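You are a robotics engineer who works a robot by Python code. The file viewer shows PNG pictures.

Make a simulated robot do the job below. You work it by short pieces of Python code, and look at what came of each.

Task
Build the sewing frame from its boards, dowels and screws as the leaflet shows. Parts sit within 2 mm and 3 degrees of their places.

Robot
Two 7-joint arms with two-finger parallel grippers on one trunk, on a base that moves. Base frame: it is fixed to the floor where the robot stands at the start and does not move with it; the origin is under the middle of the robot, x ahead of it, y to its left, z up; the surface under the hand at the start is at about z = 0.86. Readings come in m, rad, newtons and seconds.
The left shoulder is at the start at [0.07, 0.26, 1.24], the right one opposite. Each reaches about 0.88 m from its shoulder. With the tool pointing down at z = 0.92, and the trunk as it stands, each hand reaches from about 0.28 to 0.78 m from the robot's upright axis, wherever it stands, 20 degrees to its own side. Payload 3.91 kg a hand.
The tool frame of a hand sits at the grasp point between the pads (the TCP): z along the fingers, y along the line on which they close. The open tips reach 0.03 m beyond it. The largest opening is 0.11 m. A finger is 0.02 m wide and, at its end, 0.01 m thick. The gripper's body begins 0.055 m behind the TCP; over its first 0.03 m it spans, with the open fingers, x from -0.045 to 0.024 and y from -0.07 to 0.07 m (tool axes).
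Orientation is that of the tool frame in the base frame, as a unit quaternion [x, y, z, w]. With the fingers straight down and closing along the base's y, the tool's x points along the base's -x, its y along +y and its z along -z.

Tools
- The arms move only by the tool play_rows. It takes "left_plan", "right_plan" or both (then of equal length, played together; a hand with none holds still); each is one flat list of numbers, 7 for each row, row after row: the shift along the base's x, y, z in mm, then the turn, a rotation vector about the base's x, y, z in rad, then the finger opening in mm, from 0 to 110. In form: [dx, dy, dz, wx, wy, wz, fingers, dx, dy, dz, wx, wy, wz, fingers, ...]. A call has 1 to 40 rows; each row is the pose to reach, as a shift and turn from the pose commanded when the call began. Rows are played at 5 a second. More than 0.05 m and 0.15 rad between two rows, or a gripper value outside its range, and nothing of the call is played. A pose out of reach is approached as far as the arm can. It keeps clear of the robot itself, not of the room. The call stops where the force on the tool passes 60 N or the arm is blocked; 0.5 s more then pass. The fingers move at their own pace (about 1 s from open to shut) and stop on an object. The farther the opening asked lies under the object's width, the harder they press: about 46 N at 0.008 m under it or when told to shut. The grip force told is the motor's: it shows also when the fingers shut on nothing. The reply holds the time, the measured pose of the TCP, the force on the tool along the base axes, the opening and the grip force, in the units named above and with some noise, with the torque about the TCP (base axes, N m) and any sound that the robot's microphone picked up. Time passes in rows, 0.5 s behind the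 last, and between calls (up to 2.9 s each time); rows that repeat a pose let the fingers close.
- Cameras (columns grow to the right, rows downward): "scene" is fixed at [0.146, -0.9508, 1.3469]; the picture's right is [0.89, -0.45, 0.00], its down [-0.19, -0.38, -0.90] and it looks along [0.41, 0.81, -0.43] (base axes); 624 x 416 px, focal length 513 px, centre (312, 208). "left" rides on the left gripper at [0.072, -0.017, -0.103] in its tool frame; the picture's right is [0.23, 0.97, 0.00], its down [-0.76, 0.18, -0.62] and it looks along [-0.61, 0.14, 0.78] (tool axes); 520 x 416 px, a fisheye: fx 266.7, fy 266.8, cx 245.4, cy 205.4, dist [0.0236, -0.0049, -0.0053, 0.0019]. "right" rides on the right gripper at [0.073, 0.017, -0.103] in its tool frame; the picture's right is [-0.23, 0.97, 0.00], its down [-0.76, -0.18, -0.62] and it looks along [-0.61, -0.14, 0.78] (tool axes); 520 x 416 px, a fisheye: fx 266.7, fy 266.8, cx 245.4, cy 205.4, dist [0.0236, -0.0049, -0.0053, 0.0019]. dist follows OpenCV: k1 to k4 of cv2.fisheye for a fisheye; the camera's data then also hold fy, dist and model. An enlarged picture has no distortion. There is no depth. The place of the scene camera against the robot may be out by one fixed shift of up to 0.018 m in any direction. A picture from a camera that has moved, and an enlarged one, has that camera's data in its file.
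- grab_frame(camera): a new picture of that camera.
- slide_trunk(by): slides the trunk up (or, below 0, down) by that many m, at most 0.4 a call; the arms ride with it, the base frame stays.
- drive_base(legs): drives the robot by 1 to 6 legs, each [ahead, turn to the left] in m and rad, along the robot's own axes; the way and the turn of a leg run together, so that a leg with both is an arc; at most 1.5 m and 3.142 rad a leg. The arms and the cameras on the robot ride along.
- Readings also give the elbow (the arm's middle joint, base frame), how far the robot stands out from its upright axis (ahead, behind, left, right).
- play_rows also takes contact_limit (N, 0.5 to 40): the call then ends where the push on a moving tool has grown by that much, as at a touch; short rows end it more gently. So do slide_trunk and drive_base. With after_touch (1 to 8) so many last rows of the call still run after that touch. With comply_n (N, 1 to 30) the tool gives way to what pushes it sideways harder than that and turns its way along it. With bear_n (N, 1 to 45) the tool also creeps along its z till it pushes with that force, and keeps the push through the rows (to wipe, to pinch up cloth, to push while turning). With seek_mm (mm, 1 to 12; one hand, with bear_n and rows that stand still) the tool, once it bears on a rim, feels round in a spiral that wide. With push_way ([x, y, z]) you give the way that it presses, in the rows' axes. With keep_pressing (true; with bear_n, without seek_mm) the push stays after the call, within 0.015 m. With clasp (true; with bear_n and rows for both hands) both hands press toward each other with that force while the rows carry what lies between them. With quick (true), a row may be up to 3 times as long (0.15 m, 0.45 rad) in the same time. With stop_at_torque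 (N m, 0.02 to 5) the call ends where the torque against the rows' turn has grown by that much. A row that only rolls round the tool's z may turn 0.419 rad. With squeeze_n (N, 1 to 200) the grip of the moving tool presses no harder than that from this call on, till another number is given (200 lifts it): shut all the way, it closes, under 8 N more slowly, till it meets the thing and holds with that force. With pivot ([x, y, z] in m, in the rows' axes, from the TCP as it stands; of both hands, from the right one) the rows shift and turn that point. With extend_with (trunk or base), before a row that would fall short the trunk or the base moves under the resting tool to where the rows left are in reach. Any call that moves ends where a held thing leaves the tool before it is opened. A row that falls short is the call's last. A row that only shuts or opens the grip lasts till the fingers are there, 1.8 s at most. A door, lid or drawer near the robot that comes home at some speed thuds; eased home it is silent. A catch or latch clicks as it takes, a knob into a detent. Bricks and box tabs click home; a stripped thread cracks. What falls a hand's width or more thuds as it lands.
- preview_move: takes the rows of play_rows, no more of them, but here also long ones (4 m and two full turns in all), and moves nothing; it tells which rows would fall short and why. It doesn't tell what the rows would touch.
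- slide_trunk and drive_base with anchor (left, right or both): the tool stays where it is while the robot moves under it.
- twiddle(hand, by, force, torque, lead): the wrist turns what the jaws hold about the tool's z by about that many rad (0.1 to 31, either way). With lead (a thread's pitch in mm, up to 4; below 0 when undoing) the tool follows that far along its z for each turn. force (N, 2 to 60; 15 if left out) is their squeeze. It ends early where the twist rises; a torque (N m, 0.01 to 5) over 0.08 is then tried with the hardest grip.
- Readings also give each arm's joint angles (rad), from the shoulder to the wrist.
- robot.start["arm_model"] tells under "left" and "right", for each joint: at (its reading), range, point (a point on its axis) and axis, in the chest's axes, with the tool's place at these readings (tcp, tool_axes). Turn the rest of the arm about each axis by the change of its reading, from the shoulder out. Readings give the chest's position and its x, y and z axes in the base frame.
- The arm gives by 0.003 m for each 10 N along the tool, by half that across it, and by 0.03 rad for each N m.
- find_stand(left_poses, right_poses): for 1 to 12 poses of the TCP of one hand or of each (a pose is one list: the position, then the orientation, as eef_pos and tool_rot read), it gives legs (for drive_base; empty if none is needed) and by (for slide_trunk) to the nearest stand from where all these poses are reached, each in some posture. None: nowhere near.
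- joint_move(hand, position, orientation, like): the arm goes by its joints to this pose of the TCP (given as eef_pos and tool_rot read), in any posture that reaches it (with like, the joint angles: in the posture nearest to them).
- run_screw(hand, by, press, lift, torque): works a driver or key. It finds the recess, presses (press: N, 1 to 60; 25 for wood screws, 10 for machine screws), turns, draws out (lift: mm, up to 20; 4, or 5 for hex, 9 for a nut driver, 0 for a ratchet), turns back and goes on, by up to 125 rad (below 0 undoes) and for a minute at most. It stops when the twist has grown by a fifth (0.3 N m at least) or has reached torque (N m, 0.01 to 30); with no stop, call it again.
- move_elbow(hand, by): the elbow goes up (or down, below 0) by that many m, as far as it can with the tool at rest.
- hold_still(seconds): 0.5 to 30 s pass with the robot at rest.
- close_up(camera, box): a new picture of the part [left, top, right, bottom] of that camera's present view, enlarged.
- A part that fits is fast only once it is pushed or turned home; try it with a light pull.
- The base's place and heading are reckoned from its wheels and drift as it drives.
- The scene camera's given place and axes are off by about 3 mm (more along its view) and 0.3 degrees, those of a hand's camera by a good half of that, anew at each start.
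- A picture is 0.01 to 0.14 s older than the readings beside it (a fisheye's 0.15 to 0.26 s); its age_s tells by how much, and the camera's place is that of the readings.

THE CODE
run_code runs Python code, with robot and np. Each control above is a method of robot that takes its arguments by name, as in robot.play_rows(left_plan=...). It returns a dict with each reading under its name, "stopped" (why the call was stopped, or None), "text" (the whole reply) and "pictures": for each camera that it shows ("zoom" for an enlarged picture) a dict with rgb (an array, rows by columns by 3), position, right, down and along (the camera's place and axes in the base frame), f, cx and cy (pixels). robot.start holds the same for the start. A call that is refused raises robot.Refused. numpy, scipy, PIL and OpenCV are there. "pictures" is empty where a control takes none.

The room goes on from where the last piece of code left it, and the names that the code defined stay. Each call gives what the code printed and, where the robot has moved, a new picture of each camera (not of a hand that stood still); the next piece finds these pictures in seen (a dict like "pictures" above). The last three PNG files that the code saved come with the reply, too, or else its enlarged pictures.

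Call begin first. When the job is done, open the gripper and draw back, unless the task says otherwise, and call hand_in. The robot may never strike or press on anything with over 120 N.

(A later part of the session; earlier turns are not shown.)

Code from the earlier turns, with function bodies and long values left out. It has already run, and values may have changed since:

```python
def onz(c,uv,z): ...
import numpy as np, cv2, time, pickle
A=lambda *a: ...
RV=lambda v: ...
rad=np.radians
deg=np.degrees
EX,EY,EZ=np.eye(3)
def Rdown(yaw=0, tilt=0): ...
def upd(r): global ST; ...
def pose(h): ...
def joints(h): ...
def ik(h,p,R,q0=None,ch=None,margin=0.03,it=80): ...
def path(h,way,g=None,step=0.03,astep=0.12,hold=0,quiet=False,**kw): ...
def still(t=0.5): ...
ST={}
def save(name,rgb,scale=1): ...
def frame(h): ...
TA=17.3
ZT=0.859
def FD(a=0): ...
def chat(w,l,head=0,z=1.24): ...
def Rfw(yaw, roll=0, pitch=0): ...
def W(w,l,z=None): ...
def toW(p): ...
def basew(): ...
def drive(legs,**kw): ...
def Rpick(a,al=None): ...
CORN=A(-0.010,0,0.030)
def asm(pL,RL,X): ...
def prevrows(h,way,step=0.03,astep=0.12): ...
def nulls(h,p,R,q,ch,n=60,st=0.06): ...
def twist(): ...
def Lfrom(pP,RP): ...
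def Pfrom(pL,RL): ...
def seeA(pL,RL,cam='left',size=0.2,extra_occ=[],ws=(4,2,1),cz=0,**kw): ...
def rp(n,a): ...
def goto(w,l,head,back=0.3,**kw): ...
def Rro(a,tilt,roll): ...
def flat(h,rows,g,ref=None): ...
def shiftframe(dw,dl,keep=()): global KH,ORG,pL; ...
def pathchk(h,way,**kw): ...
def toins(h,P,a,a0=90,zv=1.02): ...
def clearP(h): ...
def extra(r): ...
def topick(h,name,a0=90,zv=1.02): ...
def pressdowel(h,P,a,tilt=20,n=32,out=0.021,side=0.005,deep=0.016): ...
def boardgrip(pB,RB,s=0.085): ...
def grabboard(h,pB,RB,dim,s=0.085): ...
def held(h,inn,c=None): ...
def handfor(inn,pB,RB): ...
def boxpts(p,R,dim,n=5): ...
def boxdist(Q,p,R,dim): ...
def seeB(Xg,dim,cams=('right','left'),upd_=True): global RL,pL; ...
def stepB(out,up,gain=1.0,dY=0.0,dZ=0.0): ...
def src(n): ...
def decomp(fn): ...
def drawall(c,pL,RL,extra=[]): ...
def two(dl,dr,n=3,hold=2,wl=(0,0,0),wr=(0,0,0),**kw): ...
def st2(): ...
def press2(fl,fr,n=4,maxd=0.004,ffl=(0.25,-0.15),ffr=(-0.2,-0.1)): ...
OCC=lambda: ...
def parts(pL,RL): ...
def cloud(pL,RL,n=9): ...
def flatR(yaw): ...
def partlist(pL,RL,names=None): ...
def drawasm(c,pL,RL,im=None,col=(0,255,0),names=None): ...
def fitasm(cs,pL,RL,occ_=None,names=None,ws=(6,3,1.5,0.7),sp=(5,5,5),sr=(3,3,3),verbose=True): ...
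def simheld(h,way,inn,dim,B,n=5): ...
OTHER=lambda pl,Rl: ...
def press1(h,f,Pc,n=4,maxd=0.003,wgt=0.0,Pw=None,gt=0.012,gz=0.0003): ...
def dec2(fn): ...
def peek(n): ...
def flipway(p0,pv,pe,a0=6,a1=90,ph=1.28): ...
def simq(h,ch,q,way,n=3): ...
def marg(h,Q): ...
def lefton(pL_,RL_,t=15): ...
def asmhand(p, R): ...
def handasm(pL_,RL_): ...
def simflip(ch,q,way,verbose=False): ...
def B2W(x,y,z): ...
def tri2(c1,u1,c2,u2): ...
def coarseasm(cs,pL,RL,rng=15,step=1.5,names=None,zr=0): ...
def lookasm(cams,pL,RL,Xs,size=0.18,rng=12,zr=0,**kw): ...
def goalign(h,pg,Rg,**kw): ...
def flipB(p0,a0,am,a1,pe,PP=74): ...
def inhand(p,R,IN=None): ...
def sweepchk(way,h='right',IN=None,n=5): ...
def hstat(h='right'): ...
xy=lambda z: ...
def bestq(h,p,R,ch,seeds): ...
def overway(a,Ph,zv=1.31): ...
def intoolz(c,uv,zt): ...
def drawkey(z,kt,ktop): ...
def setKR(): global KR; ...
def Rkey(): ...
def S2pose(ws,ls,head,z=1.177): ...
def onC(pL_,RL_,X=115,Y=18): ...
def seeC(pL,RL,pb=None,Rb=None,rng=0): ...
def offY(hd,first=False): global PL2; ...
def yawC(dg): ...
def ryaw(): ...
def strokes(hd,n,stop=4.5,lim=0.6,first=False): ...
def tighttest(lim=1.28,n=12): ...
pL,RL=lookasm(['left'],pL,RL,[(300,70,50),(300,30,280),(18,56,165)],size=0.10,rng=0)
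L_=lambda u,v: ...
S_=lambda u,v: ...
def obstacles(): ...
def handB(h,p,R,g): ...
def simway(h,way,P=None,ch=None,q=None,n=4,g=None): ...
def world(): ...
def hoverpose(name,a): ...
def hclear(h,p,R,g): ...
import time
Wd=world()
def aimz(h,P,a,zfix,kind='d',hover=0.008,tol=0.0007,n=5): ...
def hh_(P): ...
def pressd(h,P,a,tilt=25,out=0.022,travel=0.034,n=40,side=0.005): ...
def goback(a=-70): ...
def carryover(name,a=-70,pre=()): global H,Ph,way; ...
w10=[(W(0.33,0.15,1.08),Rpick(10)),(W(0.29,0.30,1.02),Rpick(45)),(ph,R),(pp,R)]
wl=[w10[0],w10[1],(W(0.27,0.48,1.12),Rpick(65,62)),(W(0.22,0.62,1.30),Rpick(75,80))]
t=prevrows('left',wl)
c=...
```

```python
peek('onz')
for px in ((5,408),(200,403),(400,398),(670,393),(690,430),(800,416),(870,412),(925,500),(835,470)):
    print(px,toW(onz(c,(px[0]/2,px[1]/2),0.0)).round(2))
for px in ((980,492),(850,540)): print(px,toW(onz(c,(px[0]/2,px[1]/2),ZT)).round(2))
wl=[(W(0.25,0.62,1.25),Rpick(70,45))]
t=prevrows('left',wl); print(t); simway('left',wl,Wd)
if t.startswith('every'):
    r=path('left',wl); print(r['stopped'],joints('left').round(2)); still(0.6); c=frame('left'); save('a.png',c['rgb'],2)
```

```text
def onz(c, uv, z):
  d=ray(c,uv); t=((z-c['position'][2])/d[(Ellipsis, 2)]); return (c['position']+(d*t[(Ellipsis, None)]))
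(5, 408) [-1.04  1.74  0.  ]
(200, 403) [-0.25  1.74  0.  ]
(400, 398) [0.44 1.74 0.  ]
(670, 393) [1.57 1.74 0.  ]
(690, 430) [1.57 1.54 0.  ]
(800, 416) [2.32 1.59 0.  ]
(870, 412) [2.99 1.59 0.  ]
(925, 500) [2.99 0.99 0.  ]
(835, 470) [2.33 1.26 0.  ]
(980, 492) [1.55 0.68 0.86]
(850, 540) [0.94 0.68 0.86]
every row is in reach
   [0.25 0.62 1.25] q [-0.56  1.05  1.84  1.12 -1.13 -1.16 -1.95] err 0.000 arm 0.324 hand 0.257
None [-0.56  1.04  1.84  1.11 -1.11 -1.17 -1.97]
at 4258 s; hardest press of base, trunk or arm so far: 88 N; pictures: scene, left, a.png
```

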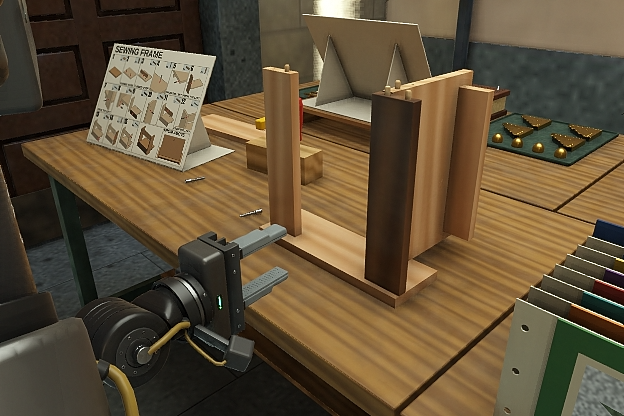

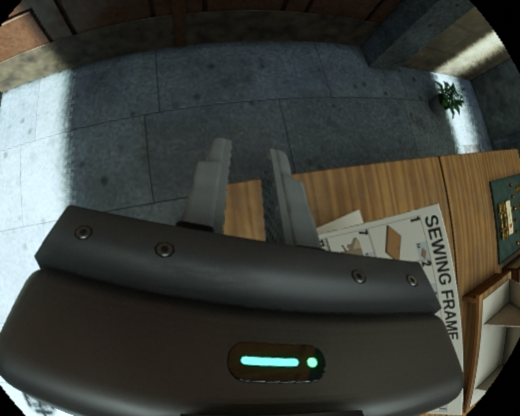

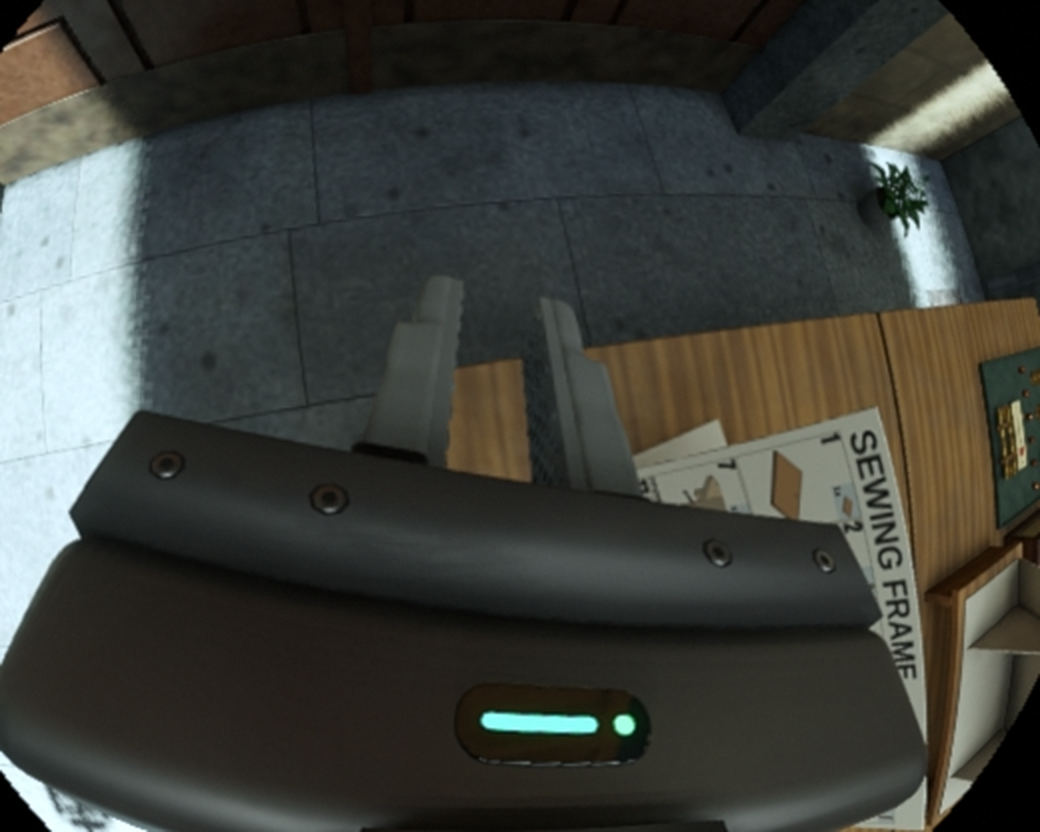

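```python
print({k:v for k,v in ST.items() if 'stand' in k or 'out' in k or 'extent' in k}); print([k for k in ST])
wl=[(W(0.0,0.60,1.25),Rpick(110,50)),(W(-0.15,0.5,1.22),Rpick(135,45))]
t=prevrows('left',wl); print(t); simway('left',wl,Wd)
if t.startswith('every'):
    r=path('left',wl); print(r['stopped'],joints('left').round(2)); still(0.6); c=frame('left'); save('a.png',c['rgb'],2)
```

```text
mes; it has an f, cx and cy of its own', '4.12 times; it has an f, cx and cy of its own', '8.49 times; it has an f, cx and cy of its own', '1.67 times; it has an f, cx and cy of its own', 'stopped in row 19 (left hand)', '3.24 times; it has an f, cx and cy of its own', '3.30 times; it has an f, cx and cy of its own', '3.29 times; it has an f, cx and cy of its own', '2.93 times; it has an f, cx and cy of its own', '9.91 times; it has an f, cx and cy of its own', 'the left upper arm leant on something, up to 66 N', 'hardest press of base, trunk or arm so far', 'stops so far', 'the left upper arm leant on something, up to 18 N', '0.69 times; it has an f, cx and cy of its own', 'the right upper arm leant on something, up to 92 N', 'stopped in row 27 (right hand)', 'the right upper arm leant on something, up to 55 N', 'the right upper arm leant on something, up to 51 N', 'the right upper arm leant on something, up to 40 N', '1.58 times; it has an f, cx and cy of its own', 'stopped in row 24 (left hand)', '3.41 times; it has an f, cx and cy of its own', 'stopped in row 34 (left hand)', '1.13 times; it has an f, cx and cy of its own', '1.61 times; it has an f, cx and cy of its own', '5.45 times; it has an f, cx and cy of its own', '3.28 times; it has an f, cx and cy of its own', 'stopped in row 17 (right hand)', 'stopped in row 3 (right hand)', 'stopped in row 2 (right hand)', '4.42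 times; it has an f, cx and cy of its own', '0.92 times; it has an f, cx and cy of its own', '4.91 times; it has an f, cx and cy of its own', '5.42 times; it has an f, cx and cy of its own', '4.34 times; it has an f, cx and cy of its own', '7.12 times; it has an f, cx and cy of its own', 'stopped in row 19 (right hand)', 'stopped in row 24 (right hand)', '4.44 times; it has an f, cx and cy of its own', '9.67 times; it has an f, cx and cy of its own', '1.87 times; it has an f, cx and cy of its own', '5.67 times; it has an f, cx and cy of its own', '2.35 times; it has an f, cx and cy of its own', '2.87 times; it has an f, cx and cy of its own', '2.96 times; it has an f, cx and cy of its own', '0.67 times; it has an f, cx and cy of its own', '1.45 times; it has an f, cx and cy of its own', '2.72 times; it has an f, cx and cy of its own', '0.45 times; it has an f, cx and cy of its own', '2.69 times; it has an f, cx and cy of its own', '2.64 times; it has an f, cx and cy of its own', '4.80 times; it has an f, cx and cy of its own', '2.57 times; it has an f, cx and cy of its own', '0.90 times; it has an f, cx and cy of its own', '1.49 times; it has an f, cx and cy of its own', '2.61 times; it has an f, cx and cy of its own', '2.55 times; it has an f, cx and cy of its own', '3.84 times; it has an f, cx and cy of its own', '2.65 times; it has an f, cx and cy of its own', '4.22 times; it has an f, cx and cy of its own', '5.50 times; it has an f, cx and cy of its own', '5.43 times; it has an f, cx and cy of its own', '7.02 times; it has an f, cx and cy of its own', '2.24 times; it has an f, cx and cy of its own', '7.18 times; it has an f, cx and cy of its own', 'stopped in row 22 (right hand)', '5.39 times; it has an f, cx and cy of its own', '1.31 times; it has an f, cx and cy of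 its own', '1.93 times; it has an f, cx and cy of its own', 'stopped in row 11 (left hand)', '2.92 times; it has an f, cx and cy of its own', '1.88 times; it has an f, cx and cy of its own', '2.31 times; it has an f, cx and cy of its own', '1.76 times; it has an f, cx and cy of its own', '1.77 times; it has an f, cx and cy of its own', '2.75 times; it has an f, cx and cy of its own', '2.19 times; it has an f, cx and cy of its own', '2.60 times; it has an f, cx and cy of its own', '2.83 times; it has an f, cx and cy of its own', '0.64 times; it has an f, cx and cy of its own', '5.86 times; it has an f, cx and cy of its own', '2.05 times; it has an f, cx and cy of its own', '0.61 times; it has an f, cx and cy of its own', '2.68 times; it has an f, cx and cy of its own', '0.60 times; it has an f, cx and cy of its own', '2.63 times; it has an f, cx and cy of its own', '0.59 times; it has an f, cx and cy of its own', '5.87 times; it has an f, cx and cy of its own', '2.08 times; it has an f, cx and cy of its own', '3.44 times; it has an f, cx and cy of its own', '1.02 times; it has an f, cx and cy of its own', '4.84 times; it has an f, cx and cy of its own', '2.88 times; it has an f, cx and cy of its own', '1.41 times; it has an f, cx and cy of its own', '0.87 times; it has an f, cx and cy of its own', '2.11 times; it has an f, cx and cy of its own', '1.00 times; it has an f, cx and cy of its own', '1.36 times; it has an f, cx and cy of its own', '2.90 times; it has an f, cx and cy of its own', '3.05 times; it has an f, cx and cy of its own', '4.49 times; it has an f, cx and cy of its own', '4.31 times; it has an f, cx and cy of its own', '1.96 times; it has an f, cx and cy of its own', 'stopped in row 22 (left hand)', '6.70 times; it has an f, cx and cy of its own', 'right_still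 pressing with', '6.61 times; it has an f, cx and cy of its own', '1.85 times; it has an f, cx and cy of its own', '3.31 times; it has an f, cx and cy of its own', '5.14 times; it has an f, cx and cy of its own', '2.43 times; it has an f, cx and cy of its own', '2.14 times; it has an f, cx and cy of its own', '2.12 times; it has an f, cx and cy of its own', '7.05 times; it has an f, cx and cy of its own', '1.21 times; it has an f, cx and cy of its own', '2.02 times; it has an f, cx and cy of its own', '1.94 times; it has an f, cx and cy of its own', '1.92 times; it has an f, cx and cy of its own', '1.91 times; it has an f, cx and cy of its own', '1.89 times; it has an f, cx and cy of its own', 'stopped in row 28 (left hand)', '0.99 times; it has an f, cx and cy of its own', '0.76 times; it has an f, cx and cy of its own', '0.91 times; it has an f, cx and cy of its own', '3.38 times; it has an f, cx and cy of its own', '6.52 times; it has an f, cx and cy of its own', '2.26 times; it has an f, cx and cy of its own', '3.94 times; it has an f, cx and cy of its own', '3.13 times; it has an f, cx and cy of its own', '4.19 times; it has an f, cx and cy of its own', '4.07 times; it has an f, cx and cy of its own', '6.87 times; it has an f, cx and cy of its own', '4.18 times; it has an f, cx and cy of its own', '6.99 times; it has an f, cx and cy of its own', '7.26 times; it has an f, cx and cy of its own', '5.66 times; it has an f, cx and cy of its own', '5.75 times; it has an f, cx and cy of its own', '6.12 times; it has an f, cx and cy of its own', 'stopped in row 13 (left hand)', '5.88 times; it has an f, cx and cy of its own', '4.77 times; it has an f, cx and cy of its own', '5.27 times; it has an f, cx and cy of its own', 'stopped in row 25 (left hand)', '5.59 times; it has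 an f, cx and cy of its own', 'pictures', '5.52 times; it has an f, cx and cy of its own', '5.76 times; it has an f, cx and cy of its own', '5.84 times; it has an f, cx and cy of its own', 'stopped in row 37 (left hand)', '5.49 times; it has an f, cx and cy of its own', '5.53 times; it has an f, cx and cy of its own', '5.56 times; it has an f, cx and cy of its own', '4.61 times; it has an f, cx and cy of its own', '4.27 times; it has an f, cx and cy of its own', '7.08 times; it has an f, cx and cy of its own', '2.18 times; it has an f, cx and cy of its own', '3.02 times; it has an f, cx and cy of its own', '3.36 times; it has an f, cx and cy of its own', '5.85 times; it has an f, cx and cy of its own', '4.89 times; it has an f, cx and cy of its own', 'stopped in row 38 (left hand)', '5.95 times; it has an f, cx and cy of its own', '4.85 times; it has an f, cx and cy of its own', 'stopped in row 32 (left hand)']
every row is in reach
   [-0.    0.6   1.25] q [-0.72  0.74  2.1   1.45 -1.05 -1.54 -1.7 ] err 0.000 arm 0.363 hand 0.304
   [-0.15  0.5   1.22] q [-0.56  0.59  2.39  1.67 -1.09 -1.89 -1.75] err 0.000 arm 0.401 hand 0.461
None [-0.61  0.52  2.27  1.71 -0.77 -1.85 -1.92]
at 4263 s; hardest press of base, trunk or arm so far: 88 N; pictures: scene, left, a.png
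```

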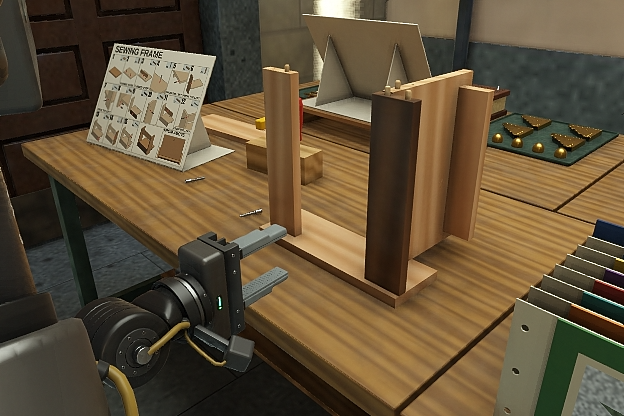

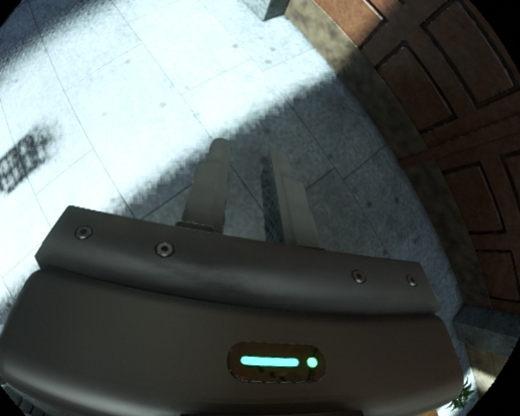

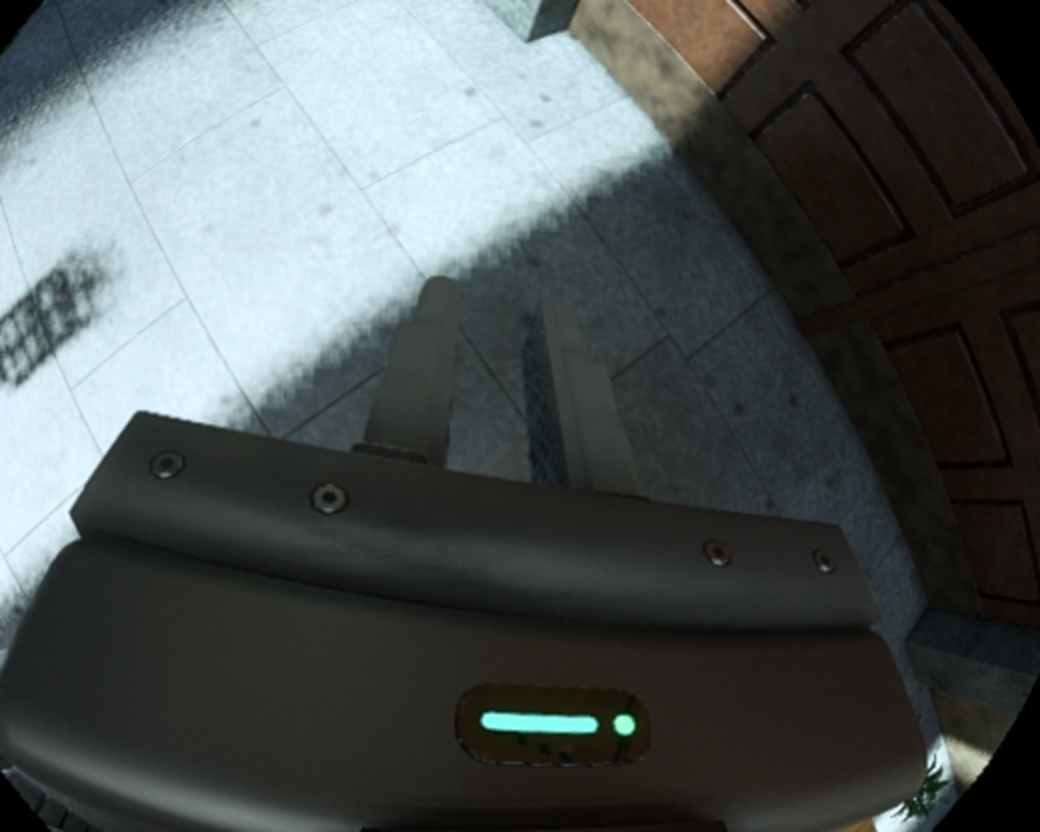

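```python
r=robot.hold_still(seconds=0.5); print(r['text'][:1500])
import types
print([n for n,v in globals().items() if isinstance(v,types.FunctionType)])
peek('bestq'); peek('chest')
```

```text
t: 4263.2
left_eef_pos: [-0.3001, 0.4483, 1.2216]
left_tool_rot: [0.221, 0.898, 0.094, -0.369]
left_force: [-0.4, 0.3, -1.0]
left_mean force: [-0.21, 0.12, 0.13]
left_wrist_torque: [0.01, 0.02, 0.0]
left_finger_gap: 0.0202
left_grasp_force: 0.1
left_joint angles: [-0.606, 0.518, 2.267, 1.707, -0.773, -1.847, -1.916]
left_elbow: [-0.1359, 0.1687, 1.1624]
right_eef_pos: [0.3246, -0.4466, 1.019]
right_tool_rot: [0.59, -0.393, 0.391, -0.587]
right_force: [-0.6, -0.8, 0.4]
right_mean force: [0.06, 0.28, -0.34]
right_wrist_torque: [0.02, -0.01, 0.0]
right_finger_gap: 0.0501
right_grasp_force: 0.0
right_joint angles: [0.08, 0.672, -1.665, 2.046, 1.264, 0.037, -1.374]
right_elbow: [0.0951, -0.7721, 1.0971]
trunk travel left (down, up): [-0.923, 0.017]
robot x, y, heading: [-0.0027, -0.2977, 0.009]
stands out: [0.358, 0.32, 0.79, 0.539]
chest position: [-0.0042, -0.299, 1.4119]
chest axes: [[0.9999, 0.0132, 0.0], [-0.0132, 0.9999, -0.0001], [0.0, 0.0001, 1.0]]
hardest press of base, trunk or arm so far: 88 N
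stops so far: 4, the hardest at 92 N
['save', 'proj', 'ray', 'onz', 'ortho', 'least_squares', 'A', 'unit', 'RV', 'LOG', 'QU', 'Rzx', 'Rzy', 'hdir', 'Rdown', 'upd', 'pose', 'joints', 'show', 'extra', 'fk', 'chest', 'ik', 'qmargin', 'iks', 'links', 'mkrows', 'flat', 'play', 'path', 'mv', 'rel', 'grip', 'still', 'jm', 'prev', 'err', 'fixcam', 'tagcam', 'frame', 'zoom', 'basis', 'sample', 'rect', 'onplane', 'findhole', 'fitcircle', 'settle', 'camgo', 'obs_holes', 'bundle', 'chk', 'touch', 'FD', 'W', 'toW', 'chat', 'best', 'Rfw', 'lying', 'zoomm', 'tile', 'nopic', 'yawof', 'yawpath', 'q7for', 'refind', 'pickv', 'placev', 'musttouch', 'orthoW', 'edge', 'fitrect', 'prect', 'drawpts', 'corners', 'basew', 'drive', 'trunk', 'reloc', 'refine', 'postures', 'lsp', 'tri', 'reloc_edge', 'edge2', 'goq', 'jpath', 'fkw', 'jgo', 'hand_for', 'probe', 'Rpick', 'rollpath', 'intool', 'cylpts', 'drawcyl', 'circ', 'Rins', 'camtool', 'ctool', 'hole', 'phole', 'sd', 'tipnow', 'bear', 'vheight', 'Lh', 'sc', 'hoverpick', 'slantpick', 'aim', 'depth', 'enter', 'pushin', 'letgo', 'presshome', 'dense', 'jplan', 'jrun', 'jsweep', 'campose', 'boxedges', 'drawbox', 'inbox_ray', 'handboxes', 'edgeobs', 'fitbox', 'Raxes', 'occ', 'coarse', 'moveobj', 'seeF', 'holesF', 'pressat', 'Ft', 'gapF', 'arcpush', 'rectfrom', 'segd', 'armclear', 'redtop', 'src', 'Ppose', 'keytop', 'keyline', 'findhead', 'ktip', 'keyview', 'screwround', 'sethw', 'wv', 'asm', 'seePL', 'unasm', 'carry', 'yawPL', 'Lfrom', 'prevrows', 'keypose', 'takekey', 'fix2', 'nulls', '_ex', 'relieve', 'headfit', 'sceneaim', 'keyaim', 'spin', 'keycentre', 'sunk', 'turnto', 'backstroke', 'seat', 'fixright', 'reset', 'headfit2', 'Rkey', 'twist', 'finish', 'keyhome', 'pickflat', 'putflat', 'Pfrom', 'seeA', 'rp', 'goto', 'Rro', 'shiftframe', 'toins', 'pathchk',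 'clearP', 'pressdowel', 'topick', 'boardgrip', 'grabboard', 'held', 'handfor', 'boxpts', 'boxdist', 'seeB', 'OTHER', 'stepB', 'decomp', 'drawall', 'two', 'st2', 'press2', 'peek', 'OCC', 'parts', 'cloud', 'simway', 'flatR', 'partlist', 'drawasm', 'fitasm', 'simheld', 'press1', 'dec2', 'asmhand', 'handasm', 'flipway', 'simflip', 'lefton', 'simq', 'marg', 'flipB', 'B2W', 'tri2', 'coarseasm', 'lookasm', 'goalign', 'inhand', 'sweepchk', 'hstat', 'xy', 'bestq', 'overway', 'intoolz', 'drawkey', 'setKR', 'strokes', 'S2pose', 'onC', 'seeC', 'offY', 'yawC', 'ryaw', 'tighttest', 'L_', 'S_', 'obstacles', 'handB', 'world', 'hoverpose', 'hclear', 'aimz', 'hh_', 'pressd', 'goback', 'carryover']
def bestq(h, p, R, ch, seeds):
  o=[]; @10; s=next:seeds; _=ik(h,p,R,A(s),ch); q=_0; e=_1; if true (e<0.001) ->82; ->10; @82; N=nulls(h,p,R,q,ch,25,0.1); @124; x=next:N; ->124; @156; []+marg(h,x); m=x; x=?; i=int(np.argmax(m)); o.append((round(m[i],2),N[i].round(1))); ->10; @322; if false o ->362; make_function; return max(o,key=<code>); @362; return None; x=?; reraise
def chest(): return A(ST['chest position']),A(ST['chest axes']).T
at 4263 s; hardest press of base, trunk or arm so far: 88 N; pictures: scene
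```

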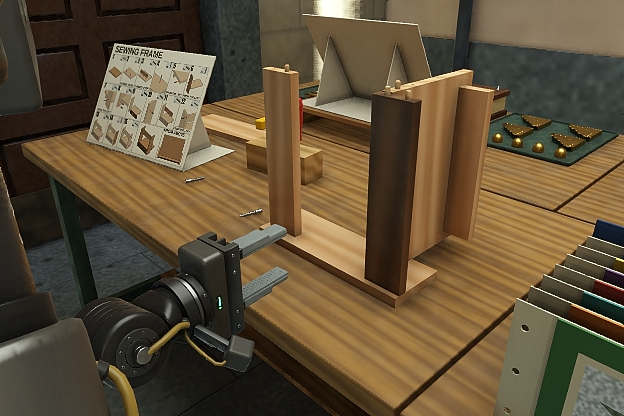

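```python
for n in ['chat','marg','boardgrip','grabboard','held','handfor','B2W','flatR','seeB','stepB','shiftframe']: peek(n)
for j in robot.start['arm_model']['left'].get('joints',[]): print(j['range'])
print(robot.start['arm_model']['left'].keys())
```

```text
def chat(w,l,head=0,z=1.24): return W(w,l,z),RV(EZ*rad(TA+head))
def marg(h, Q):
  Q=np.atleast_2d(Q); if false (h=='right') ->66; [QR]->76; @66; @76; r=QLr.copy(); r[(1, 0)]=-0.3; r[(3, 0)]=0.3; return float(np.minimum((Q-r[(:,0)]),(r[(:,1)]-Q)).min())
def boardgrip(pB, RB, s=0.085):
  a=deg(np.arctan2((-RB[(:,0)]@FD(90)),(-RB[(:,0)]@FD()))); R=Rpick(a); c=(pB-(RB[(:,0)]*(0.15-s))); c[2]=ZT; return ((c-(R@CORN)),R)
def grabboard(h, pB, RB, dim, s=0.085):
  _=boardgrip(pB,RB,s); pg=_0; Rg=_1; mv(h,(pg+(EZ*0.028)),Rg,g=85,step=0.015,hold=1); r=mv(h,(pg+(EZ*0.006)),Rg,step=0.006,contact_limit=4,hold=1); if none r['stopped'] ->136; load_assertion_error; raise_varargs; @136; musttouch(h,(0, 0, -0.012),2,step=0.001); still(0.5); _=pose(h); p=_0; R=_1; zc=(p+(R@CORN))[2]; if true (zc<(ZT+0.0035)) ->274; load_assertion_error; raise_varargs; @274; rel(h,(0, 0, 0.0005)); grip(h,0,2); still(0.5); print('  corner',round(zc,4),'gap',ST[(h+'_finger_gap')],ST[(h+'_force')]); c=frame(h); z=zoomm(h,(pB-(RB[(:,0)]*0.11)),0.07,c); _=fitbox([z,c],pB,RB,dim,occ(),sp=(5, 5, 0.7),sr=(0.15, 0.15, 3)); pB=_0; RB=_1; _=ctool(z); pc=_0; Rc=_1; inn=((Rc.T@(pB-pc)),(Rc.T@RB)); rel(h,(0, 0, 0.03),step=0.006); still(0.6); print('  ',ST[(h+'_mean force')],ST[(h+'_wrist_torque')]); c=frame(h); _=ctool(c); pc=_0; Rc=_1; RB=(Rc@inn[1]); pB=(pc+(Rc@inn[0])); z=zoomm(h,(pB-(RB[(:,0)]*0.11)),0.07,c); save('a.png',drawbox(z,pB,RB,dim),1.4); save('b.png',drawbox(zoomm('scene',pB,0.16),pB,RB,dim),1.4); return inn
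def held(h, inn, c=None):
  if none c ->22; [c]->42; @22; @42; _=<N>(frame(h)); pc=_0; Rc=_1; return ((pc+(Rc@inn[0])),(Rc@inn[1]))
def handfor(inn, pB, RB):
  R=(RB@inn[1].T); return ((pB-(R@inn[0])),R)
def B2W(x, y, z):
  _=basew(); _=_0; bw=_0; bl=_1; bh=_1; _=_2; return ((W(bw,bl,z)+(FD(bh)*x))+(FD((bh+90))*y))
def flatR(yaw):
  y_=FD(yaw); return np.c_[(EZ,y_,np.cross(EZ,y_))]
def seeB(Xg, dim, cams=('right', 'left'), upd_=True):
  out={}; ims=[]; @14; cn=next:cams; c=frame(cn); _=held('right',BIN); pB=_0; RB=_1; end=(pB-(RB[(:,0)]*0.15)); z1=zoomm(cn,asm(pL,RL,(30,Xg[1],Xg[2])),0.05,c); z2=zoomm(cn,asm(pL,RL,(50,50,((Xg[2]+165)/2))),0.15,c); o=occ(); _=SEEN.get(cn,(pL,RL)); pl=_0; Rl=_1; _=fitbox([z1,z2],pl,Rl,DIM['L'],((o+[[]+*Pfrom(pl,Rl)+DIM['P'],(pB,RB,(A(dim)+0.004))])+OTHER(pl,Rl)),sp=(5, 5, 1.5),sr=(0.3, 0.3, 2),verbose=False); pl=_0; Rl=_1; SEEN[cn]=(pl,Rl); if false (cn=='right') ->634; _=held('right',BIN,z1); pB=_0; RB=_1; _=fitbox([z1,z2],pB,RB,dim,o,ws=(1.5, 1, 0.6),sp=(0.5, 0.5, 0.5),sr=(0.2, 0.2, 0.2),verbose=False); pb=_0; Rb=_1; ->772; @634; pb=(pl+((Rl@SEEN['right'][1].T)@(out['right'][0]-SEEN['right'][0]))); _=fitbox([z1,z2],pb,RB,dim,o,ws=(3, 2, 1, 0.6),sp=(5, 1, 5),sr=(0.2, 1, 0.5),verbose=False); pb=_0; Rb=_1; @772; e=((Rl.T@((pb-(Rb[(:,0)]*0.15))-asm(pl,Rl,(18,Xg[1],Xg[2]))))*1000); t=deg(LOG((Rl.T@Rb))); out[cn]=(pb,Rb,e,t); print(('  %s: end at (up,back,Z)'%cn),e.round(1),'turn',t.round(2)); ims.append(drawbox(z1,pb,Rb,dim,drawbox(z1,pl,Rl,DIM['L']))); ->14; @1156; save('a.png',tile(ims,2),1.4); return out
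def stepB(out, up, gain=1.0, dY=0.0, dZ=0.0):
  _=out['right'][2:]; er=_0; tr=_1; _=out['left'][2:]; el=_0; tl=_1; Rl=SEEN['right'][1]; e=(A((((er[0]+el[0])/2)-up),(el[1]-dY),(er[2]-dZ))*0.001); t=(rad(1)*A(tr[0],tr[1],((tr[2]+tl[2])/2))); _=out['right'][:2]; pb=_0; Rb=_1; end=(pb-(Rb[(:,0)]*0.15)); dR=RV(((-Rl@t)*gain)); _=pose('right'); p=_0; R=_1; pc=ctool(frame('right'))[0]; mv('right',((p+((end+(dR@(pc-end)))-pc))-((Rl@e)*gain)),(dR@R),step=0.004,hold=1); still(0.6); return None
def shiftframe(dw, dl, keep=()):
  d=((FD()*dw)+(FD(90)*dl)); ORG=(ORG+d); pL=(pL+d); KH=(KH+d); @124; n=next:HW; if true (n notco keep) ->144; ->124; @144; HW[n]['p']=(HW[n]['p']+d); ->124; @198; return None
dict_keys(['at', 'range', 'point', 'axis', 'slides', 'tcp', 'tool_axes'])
at 4263 s; hardest press of base, trunk or arm so far: 88 N; pictures: none, as the robot has not moved
```

```python
print(np.array(robot.start['arm_model']['left']['range']).round(2))
seeds=[A(-0.3,0.7,0.4,2.0,-0.5,-0.5,0),A(0.3,0.5,-0.5,1.8,0.5,0.5,0),A(1.2,0.8,-1.2,2,-1.2,0.3,0.5),A(-0.6,0.5,1.2,1.8,-1.2,0.5,-1)]
def bq(h,p,R,ch,seeds=seeds):
    o=[]
    for s in seeds:
        s=A(s)*(1 if h=='left' else A(-1,1,-1,1,-1,1,-1))
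        q,e=ik(h,p,R,s,ch)
        if e<0.001:
            N=nulls(h,p,R,q,ch,12,0.15); m=[marg(h,x) for x in N]; i=int(np.argmax(m)); o.append((round(m[i],2),N[i].round(1)))
    return max(o,key=lambda x:x[0]) if o else None
t0=time.time()
for st in ((0.46,1.22,-90,1.15),(0.40,1.22,-90,1.05),(0.25,1.15,-70,1.15),(0.2,1.1,-60,1.15)):
    ch=chat(*st); Rd=Rpick(-85,45); print(st)
    for nm,p,R in (('drag0',W(0.728,0.44,0.877)-Rd@CORN,Rd),('drag1',W(0.715,0.64,0.877)-Rd@CORN,Rd),('grip+',W(0.705,0.73,0.868),Rfw(-85,90)),('grip-',W(0.705,0.73,0.868),Rfw(-85,-90))):
        print('   ',nm,bq('left',p,R,ch))
print(time.time()-t0)
```

```text
[[-1.15  2.97]
 [-0.4   2.57]
 [-2.57  2.57]
 [ 0.03  2.51]
 [-1.47  1.47]
 [-2.01  2.01]
 [-3.    3.  ]]
(0.46, 1.22, -90, 1.15)
    drag0 (0.67, array([ 1.6,  0.5, -1.9,  1.3, -0.8, -0.5, -0.8]))
    drag1 (0.36, array([ 1.9,  0.6, -2.2,  2.2, -1.1, -0.8,  0. ]))
    grip+ (0.3, array([ 0. ,  0.5, -0.9,  2.2,  1.1, -0.4, -1.7]))
    grip- (0.3, array([-0. ,  0.4, -0.8,  2.2,  1. , -0.4,  1.5]))
(0.4, 1.22, -90, 1.05)
    drag0 (0.6, array([ 1.9,  0.6, -2. ,  1.3, -0.9, -0.3, -0.8]))
    drag1 (0.3, array([ 2.1,  0.8, -2.1,  2.2, -1.1, -0.6, -0.1]))
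    grip+ (0.05, array([-0.1,  0. ,  0.1,  2.5, -0. , -0.8, -1.5]))
    grip- (0.05, array([-0.1,  0. ,  0.1,  2.5,  0. , -0.8,  1.6]))
(0.25, 1.15, -70, 1.15)
    drag0 (0.67, array([ 1.6,  0.4, -1.8,  1. , -0.6, -0.1, -1.2]))
    drag1 (0.59, array([ 1.4,  0.9, -1.6,  1.9, -0.9, -0.6, -1. ]))
    grip+ (0.5, array([ 0.6,  1. , -1.5,  2. ,  0.9, -0.4, -0.8]))
    grip- (0.5, array([ 0.6,  1. , -1.5,  2. ,  1. , -0.4,  2.3]))
(0.2, 1.1, -60, 1.15)
    drag0 (0.53, array([ 1.5,  0.2, -1.8,  0.8, -0.6, -0. , -1.3]))
    drag1 (0.69, array([ 1.5,  0.8, -1.6,  1.8, -0.8, -0.5, -1.2]))
    grip+ (0.59, array([ 0.8,  1. , -1.7,  1.9,  0.8, -0.3, -0.7]))
    grip- (0.58, array([ 0.5,  0.9, -1.3,  1.9,  0.6, -0.2,  2.4]))
1.9892394542694092
at 4263 s; hardest press of base, trunk or arm so far: 88 N; pictures: none, as the robot has not moved
```

```python
pg=asm(pL,RL,(327+6,60,310)); pr=asm(pL,RL,(336,35,50)); print(toW(pg),toW(pr))
for st in ((-0.088,-0.3,-17,1.41),(-0.088,-0.2,-25,1.41),(-0.088,-0.1,-25,1.41),(-0.088,-0.1,-10,1.41),(-0.088,-0.15,-35,1.41),(-0.088,-0.1,-25,1.33),(-0.088,0,-25,1.41)):
    ch=chat(*st); print(st)
    Rp=Rdown(TA+st[2]+20,25)
    print('    L+',bq('left',pg,Rfw(-90,90),ch),' L-',bq('left',pg,Rfw(-90,-90),ch))
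    print('    R ',bq('right',pr-Rp@A(0,0,0.03),Rp,ch))
```

```text
[ 0.4493 -0.2742  1.1899] [ 0.4239 -0.5342  1.1938]
(-0.088, -0.3, -17, 1.41)
    L+ (0.64, array([ 0.3,  0.7, -0.3,  1.9, -0.8,  0.4, -0.7]))  L- (0.62, array([ 0.3,  0.7, -0.3,  1.9, -0.8,  0.4,  2.4]))
    R  None
(-0.088, -0.2, -25, 1.41)
    L+ (0.57, array([ 0.3,  0.6, -0.2,  1.9, -0.9,  0.2, -0.8]))  L- (0.57, array([ 0.3,  0.6, -0.2,  1.9, -0.8,  0.2,  2.4]))
    R  (0.33, array([ 1.9,  0.3, -1.9,  1.8, -1.1, -0.1,  2.7]))
(-0.088, -0.1, -25, 1.41)
    L+ (0.69, array([ 0.5,  0.4, -0.4,  1.8, -0.7,  0. , -0.8]))  L- (0.68, array([ 0.5,  0.4, -0.4,  1.8, -0.8,  0. ,  2.3]))
    R  (0.51, array([ 1.9,  0.5, -2. ,  1.7, -1. , -0. ,  2.4]))
(-0.088, -0.1, -10, 1.41)
    L+ (0.71, array([ 1.1,  0.4, -1.6,  1.6,  0.1,  0.2, -0.4]))  L- (0.61, array([ 0.8,  0.3, -1. ,  1.6, -0.5,  0.2,  2.4]))
    R  (0.48, array([ 2. ,  0.9, -2.1,  1.9, -1. , -0. ,  2.2]))
(-0.088, -0.15, -35, 1.41)
    L+ (0.48, array([ 0.1,  0.5,  0.1,  2. , -1. ,  0.1, -0.8]))  L- (0.48, array([ 0.1,  0.5,  0.1,  2. , -1. ,  0.1,  2.4]))
    R  (0.36, array([ 1.9,  0.1, -1.9,  1.5, -1.1, -0. ,  2.6]))
(-0.088, -0.1, -25, 1.33)
    L+ (0.57, array([ 0.6,  0.4, -0.3,  1.9, -0.9, -0.1, -0.6]))  L- (0.49, array([ 0.6,  0.4, -0.2,  1.9, -1. , -0.1,  2.5]))
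    R  (0.48, array([ 2.1,  0.4, -2.1,  1.7, -1. ,  0.1,  2.5]))
(-0.088, 0, -25, 1.41)
    L+ (0.81, array([ 1.1,  0.5, -1.6,  1.6,  0.2,  0. , -0.4]))  L- (0.65, array([ 0.7,  0.3, -0.8,  1.6, -0.5,  0. ,  2.3]))
    R  (0.52, array([ 1.9,  0.6, -2. ,  1.5, -0.9,  0.1,  2.2]))
at 4263 s; hardest press of base, trunk or arm so far: 88 N; pictures: none, as the robot has not moved
```

```python
drive([(-0.35,0)])
hd_=basew()[1]
wl=[(B2W(0.1,0.75,1.22),Rpick(hd_+100,48)),(B2W(0.4,0.55,1.18),Rpick(hd_+45,48)),(B2W(0.5,0.3,1.18),Rpick(hd_+5,50))]
simway('left',wl,Wd); t=prevrows('left',wl); print(t)
p,R=pose('right'); wr=[(B2W(0.42,-0.17,1.1),R),(B2W(0.45,-0.17,1.33),R)]
simway('right',wr,Wd); print(prevrows('right',wr))
```

```text
drive  (array([-0.4222, -0.1996]), -16.91, 1.4121)
   [-0.108  0.489  1.22 ] q [ 0.29  0.48  1.67  2.23 -0.9  -1.93 -2.48] err 0.000 arm 0.555 hand 0.562
   [0.12 0.21 1.18] q [ 0.26  0.08  0.82  2.39 -0.3  -1.8  -2.97] err 0.000 arm 0.492 hand 0.397
   [ 0.143 -0.058  1.18 ] q [ 0.3   0.56 -0.49  2.43  0.6  -1.73 -2.97] err 0.000 arm 0.392 hand 0.298
every row is in reach
   [-0.07  -0.484  1.1  ] q [ 0.31  0.77 -1.58  2.25  1.15 -0.25 -1.36] err 0.000 arm 0.552 hand 0.437
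   [-0.041 -0.493  1.33 ] q [ 0.23  0.58 -0.45  2.48  0.   -0.73 -0.95] err 0.061 arm 0.489 hand 0.419
right hand would fall short: row 9, 10, 11, 12, 13 (row 9: joint 4 at its end (1 is at the shoulder); short by 0.015 m and 0.0 rad; the last pose is in reach with the trunk moved by -0.3 m; with extend_with the robot looks for a place from which the rows are in reach)
at 4266 s; hardest press of base, trunk or arm so far: 88 N; pictures: scene, right, left
```

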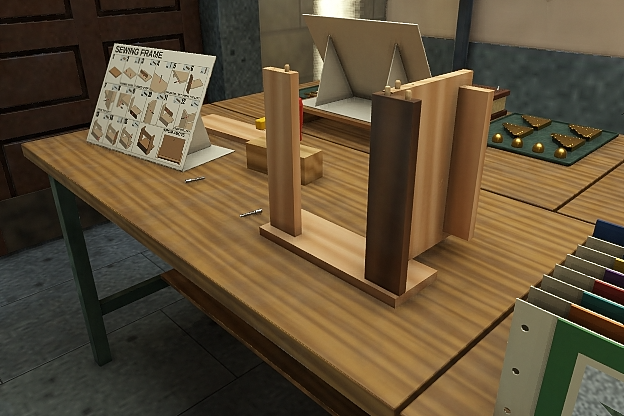

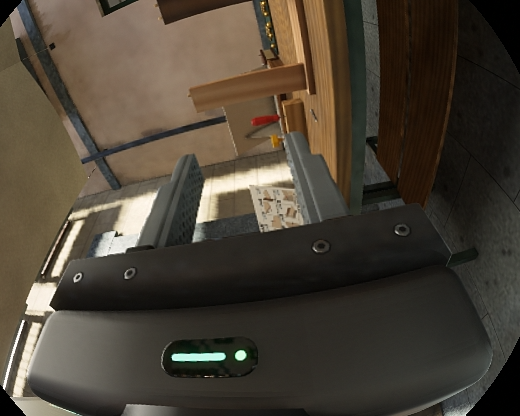

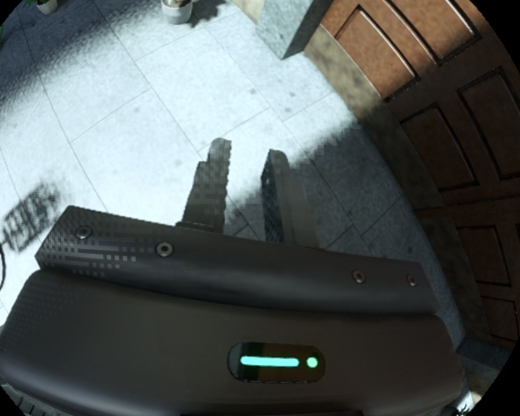

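```python
c=frame('left')
for px,zz in (((3,265),0.0),((3,265),0.3),((30,210),0),((177,22),0)): print(px,toW(onz(c,px,zz)).round(2))
p,R=pose('left'); print(toW(p))
wl2=[(B2W(-0.3,0.70,1.22),Rpick(hd_+175,45))]
print(prevrows('left',wl2))
r=path('left',wl2) if prevrows('left',wl2).startswith('every') else None
still(0.6); c=frame('left'); save('a.png',c['rgb'],2)
```

```text
(3, 265) [-0.99 -0.54  0.  ]
(3, 265) [-0.87 -0.29  0.3 ]
(30, 210) [-1.12 -0.17  0.  ]
(177, 22) [-1.66  1.17  0.  ]
[-0.4754  0.6015  1.2219]
left hand would fall short: row 4 (row 4: joint 6 at its end (1 is at the shoulder); short by 0.01 m and 0.07 rad; another posture of the arm reaches the last pose; with extend_with the robot looks for a place from which the rows are in reach)
at 4267 s; hardest press of base, trunk or arm so far: 88 N; pictures: scene, a.png
```

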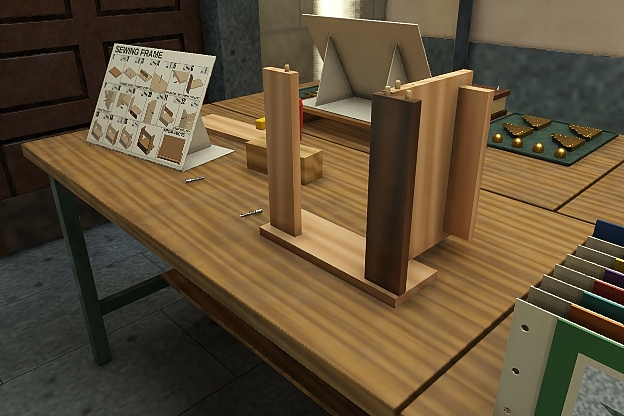

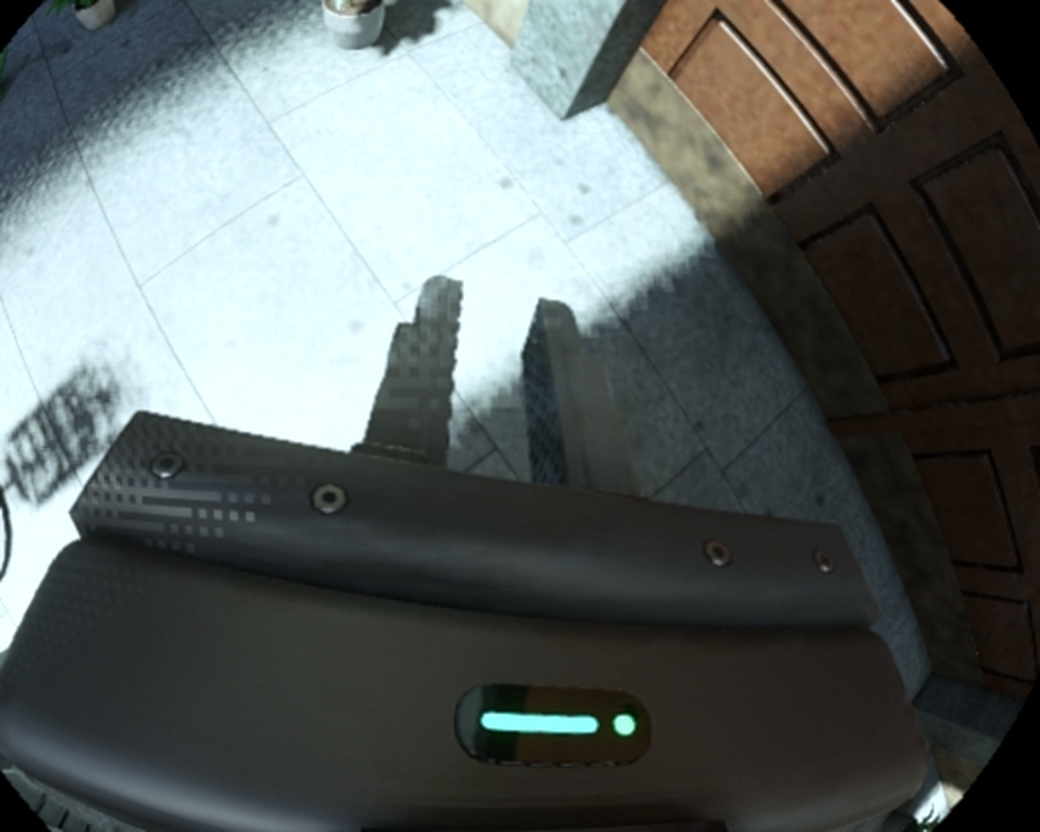

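```python
drive([(0,rad(25))]); still(0.6); c=frame('left'); save('a.png',c['rgb'],2)
```

```text
drive  (array([-0.4216, -0.2005]), 8.13, 1.4121)
at 4269 s; hardest press of base, trunk or arm so far: 88 N; pictures: scene, right, left, a.png
```

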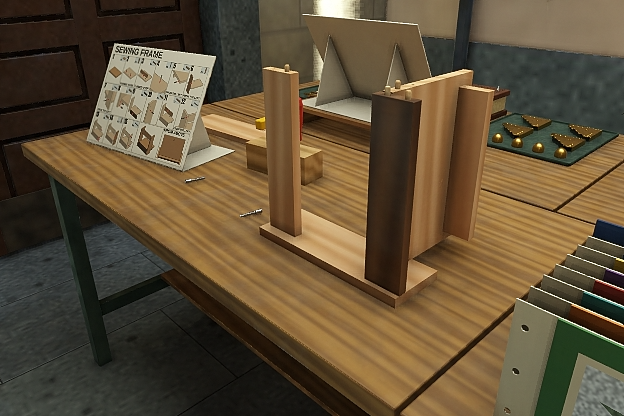

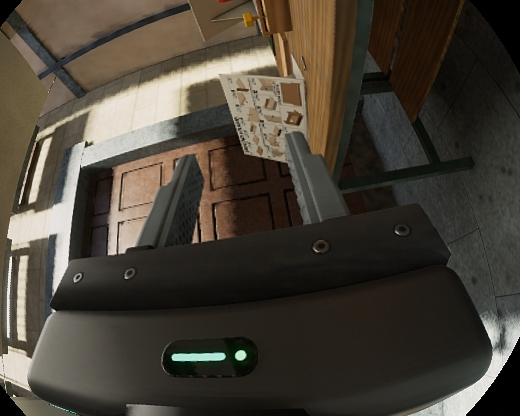

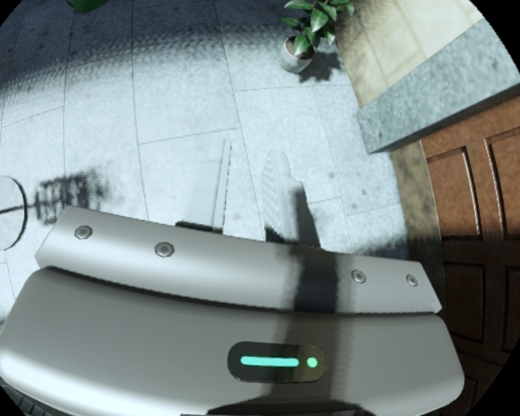

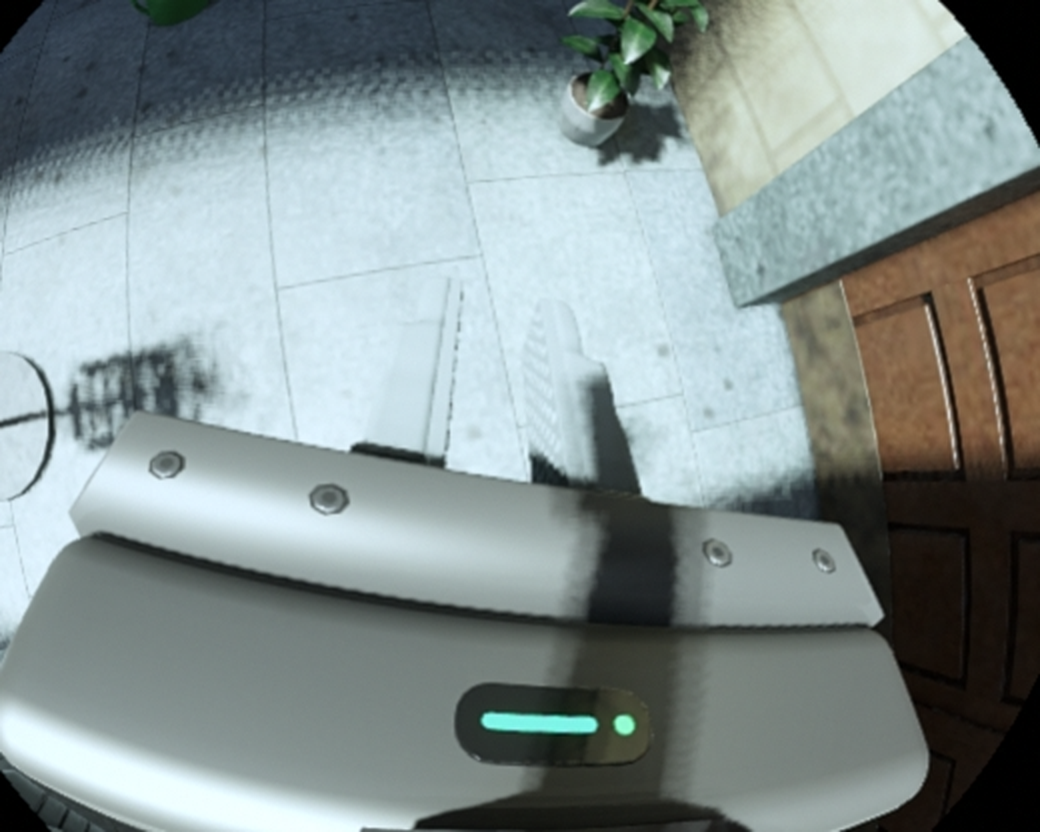

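```python
for px in ((27,210),(0,175),(0,250)): print(toW(onz(c,px,0.01)).round(2))
hd_=basew()[1]
wl=[(B2W(0.1,0.78,1.2),Rpick(hd_+100,48)),(B2W(0.42,0.62,1.12),Rpick(hd_+45,48)),(B2W(0.55,0.3,1.12),Rpick(hd_+5,50))]
simway('left',wl,Wd); t=prevrows('left',wl); print(t)
p,R=pose('right'); wr=[(B2W(0.40,-0.10,1.08),R),(B2W(0.42,-0.05,1.25),R)]
simway('right',wr,Wd); print(prevrows('right',wr)); print(R.round(2), deg(np.arctan2(R[:,2]@FD(hd_+90),R[:,2]@FD(hd_))))
```

```text
[-1.07 -0.49  0.01]
[-1.32 -0.7   0.01]
[-0.88 -0.75  0.01]
   [-0.433  0.586  1.2  ] q [ 0.17  0.5   1.65  2.1  -0.94 -1.84 -2.31] err 0.000 arm 0.752 hand 0.798
   [-0.094  0.473  1.12 ] q [ 0.44  0.07  1.24  2.09 -1.07 -1.54 -2.64] err 0.000 arm 0.604 hand 0.505
   [0.08  0.174 1.12 ] q [ 0.38 -0.3   0.69  2.16 -1.24 -1.52 -2.58] err 0.000 arm 0.530 hand 0.416
left hand would fall short: row 31, 32, 33, 34, 35, 36, 37, 38 (row 31: the arm would meet the robot's body; short by 0.01 m and 0.017 rad; another posture of the arm reaches the last pose; with extend_with the robot looks for a place from which the rows are in reach)
   [-0.012 -0.243  1.08 ] q [ 0.25  0.55 -1.59  2.16  1.2  -0.24 -1.52] err 0.000 arm 0.488 hand 0.391
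   [ 0.001 -0.191  1.25 ] q [-0.28 -0.29 -0.45  2.48  0.   -0.75 -1.95] err 0.011 arm 0.476 hand 0.386
right hand would fall short: row 10 (row 10: the arm would meet the robot's body; short by 0.014 m and 0.0 rad; the last pose is in reach with the trunk moved by -0.35 m; with extend_with the robot looks for a place from which the rows are in reach)
[[ 0.74 -0.    0.68]
 [-0.68 -0.    0.74]
 [-0.   -1.   -0.  ]] 21.79271595733498
at 4269 s; hardest press of base, trunk or arm so far: 88 N; pictures: scene
```

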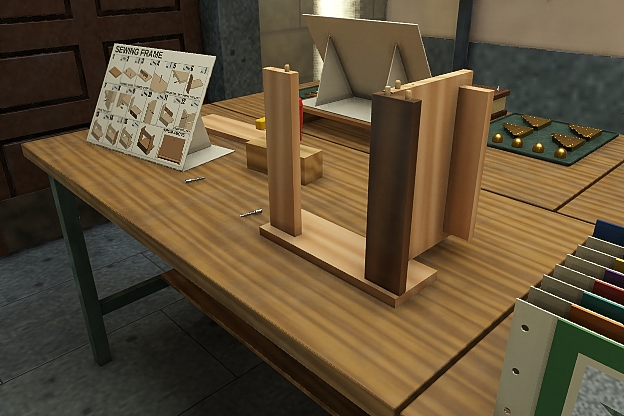

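```python
def rebase(way,old):
    (bw,bl),bh,_=basew(); Rr=RV(EZ*rad(bh-old[2])); o=W(old[0],old[1],0); n=W(bw,bl,0)
    return [(n+Rr@(p-o),Rr@R) for p,R in way]
old=(-0.0885,-0.3,-17.03)
wl=rebase([(W(0.0,0.60,1.25),Rpick(110,50)),(W(0.25,0.62,1.25),Rpick(70,45)),(W(0.27,0.48,1.12),Rpick(65,62)),w10[1],w10[0]],old)
simway('left',wl,Wd); t=prevrows('left',wl,0.05,0.15); print(t)
wr=[(B2W(0.36,-0.33,1.0),Rfw(hd_+0,-90,15))]
simway('right',wr,Wd); t2=prevrows('right',wr); print(t2)
if t.startswith('every'): r=path('left',wl); print(r['stopped'],joints('left').round(2))
if t2.startswith('every'): r=path('right',wr); print(r['stopped'],joints('right').round(2))
print(ST['stands out'])
```

```text
[-0.724  0.652  1.25 ] q [-0.68  0.7   2.07  1.49 -0.8  -1.55 -1.93] err 0.000 arm 0.827 hand 1.058
   [-0.506  0.776  1.25 ] q [-0.37  1.02  1.85  1.16 -1.01 -1.3  -2.19] err 0.000 arm 0.827 hand 0.912
   [-0.429  0.658  1.12 ] q [-0.55  0.44  1.25  1.83 -0.24 -1.   -2.26] err 0.000 arm 0.819 hand 0.775
   [-0.334  0.504  1.02 ] q [-0.54  0.19  1.08  2.08 -0.52 -0.98 -2.2 ] err 0.000 arm 0.752 hand 0.694
   [-0.234  0.385  1.08 ] q [-0.72  0.42  0.97  2.4  -0.98 -0.77 -1.77] err 0.000 arm 0.742 hand 0.632
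every row is in reach
   [-0.019 -0.476  1.   ] q [ 0.06  0.92 -1.53  2.12  1.41 -0.32 -1.17] err 0.000 arm 0.496 hand 0.377
every row is in reach
None [-0.74  0.42  0.96  2.4  -0.96 -0.76 -1.77]
None [-0.15  0.9  -1.22  2.12  1.22 -0.28 -1.19]
[0.399, 0.284, 0.59, 0.612]
at 4279 s; hardest press of base, trunk or arm so far: 88 N; pictures: scene, right, left
```

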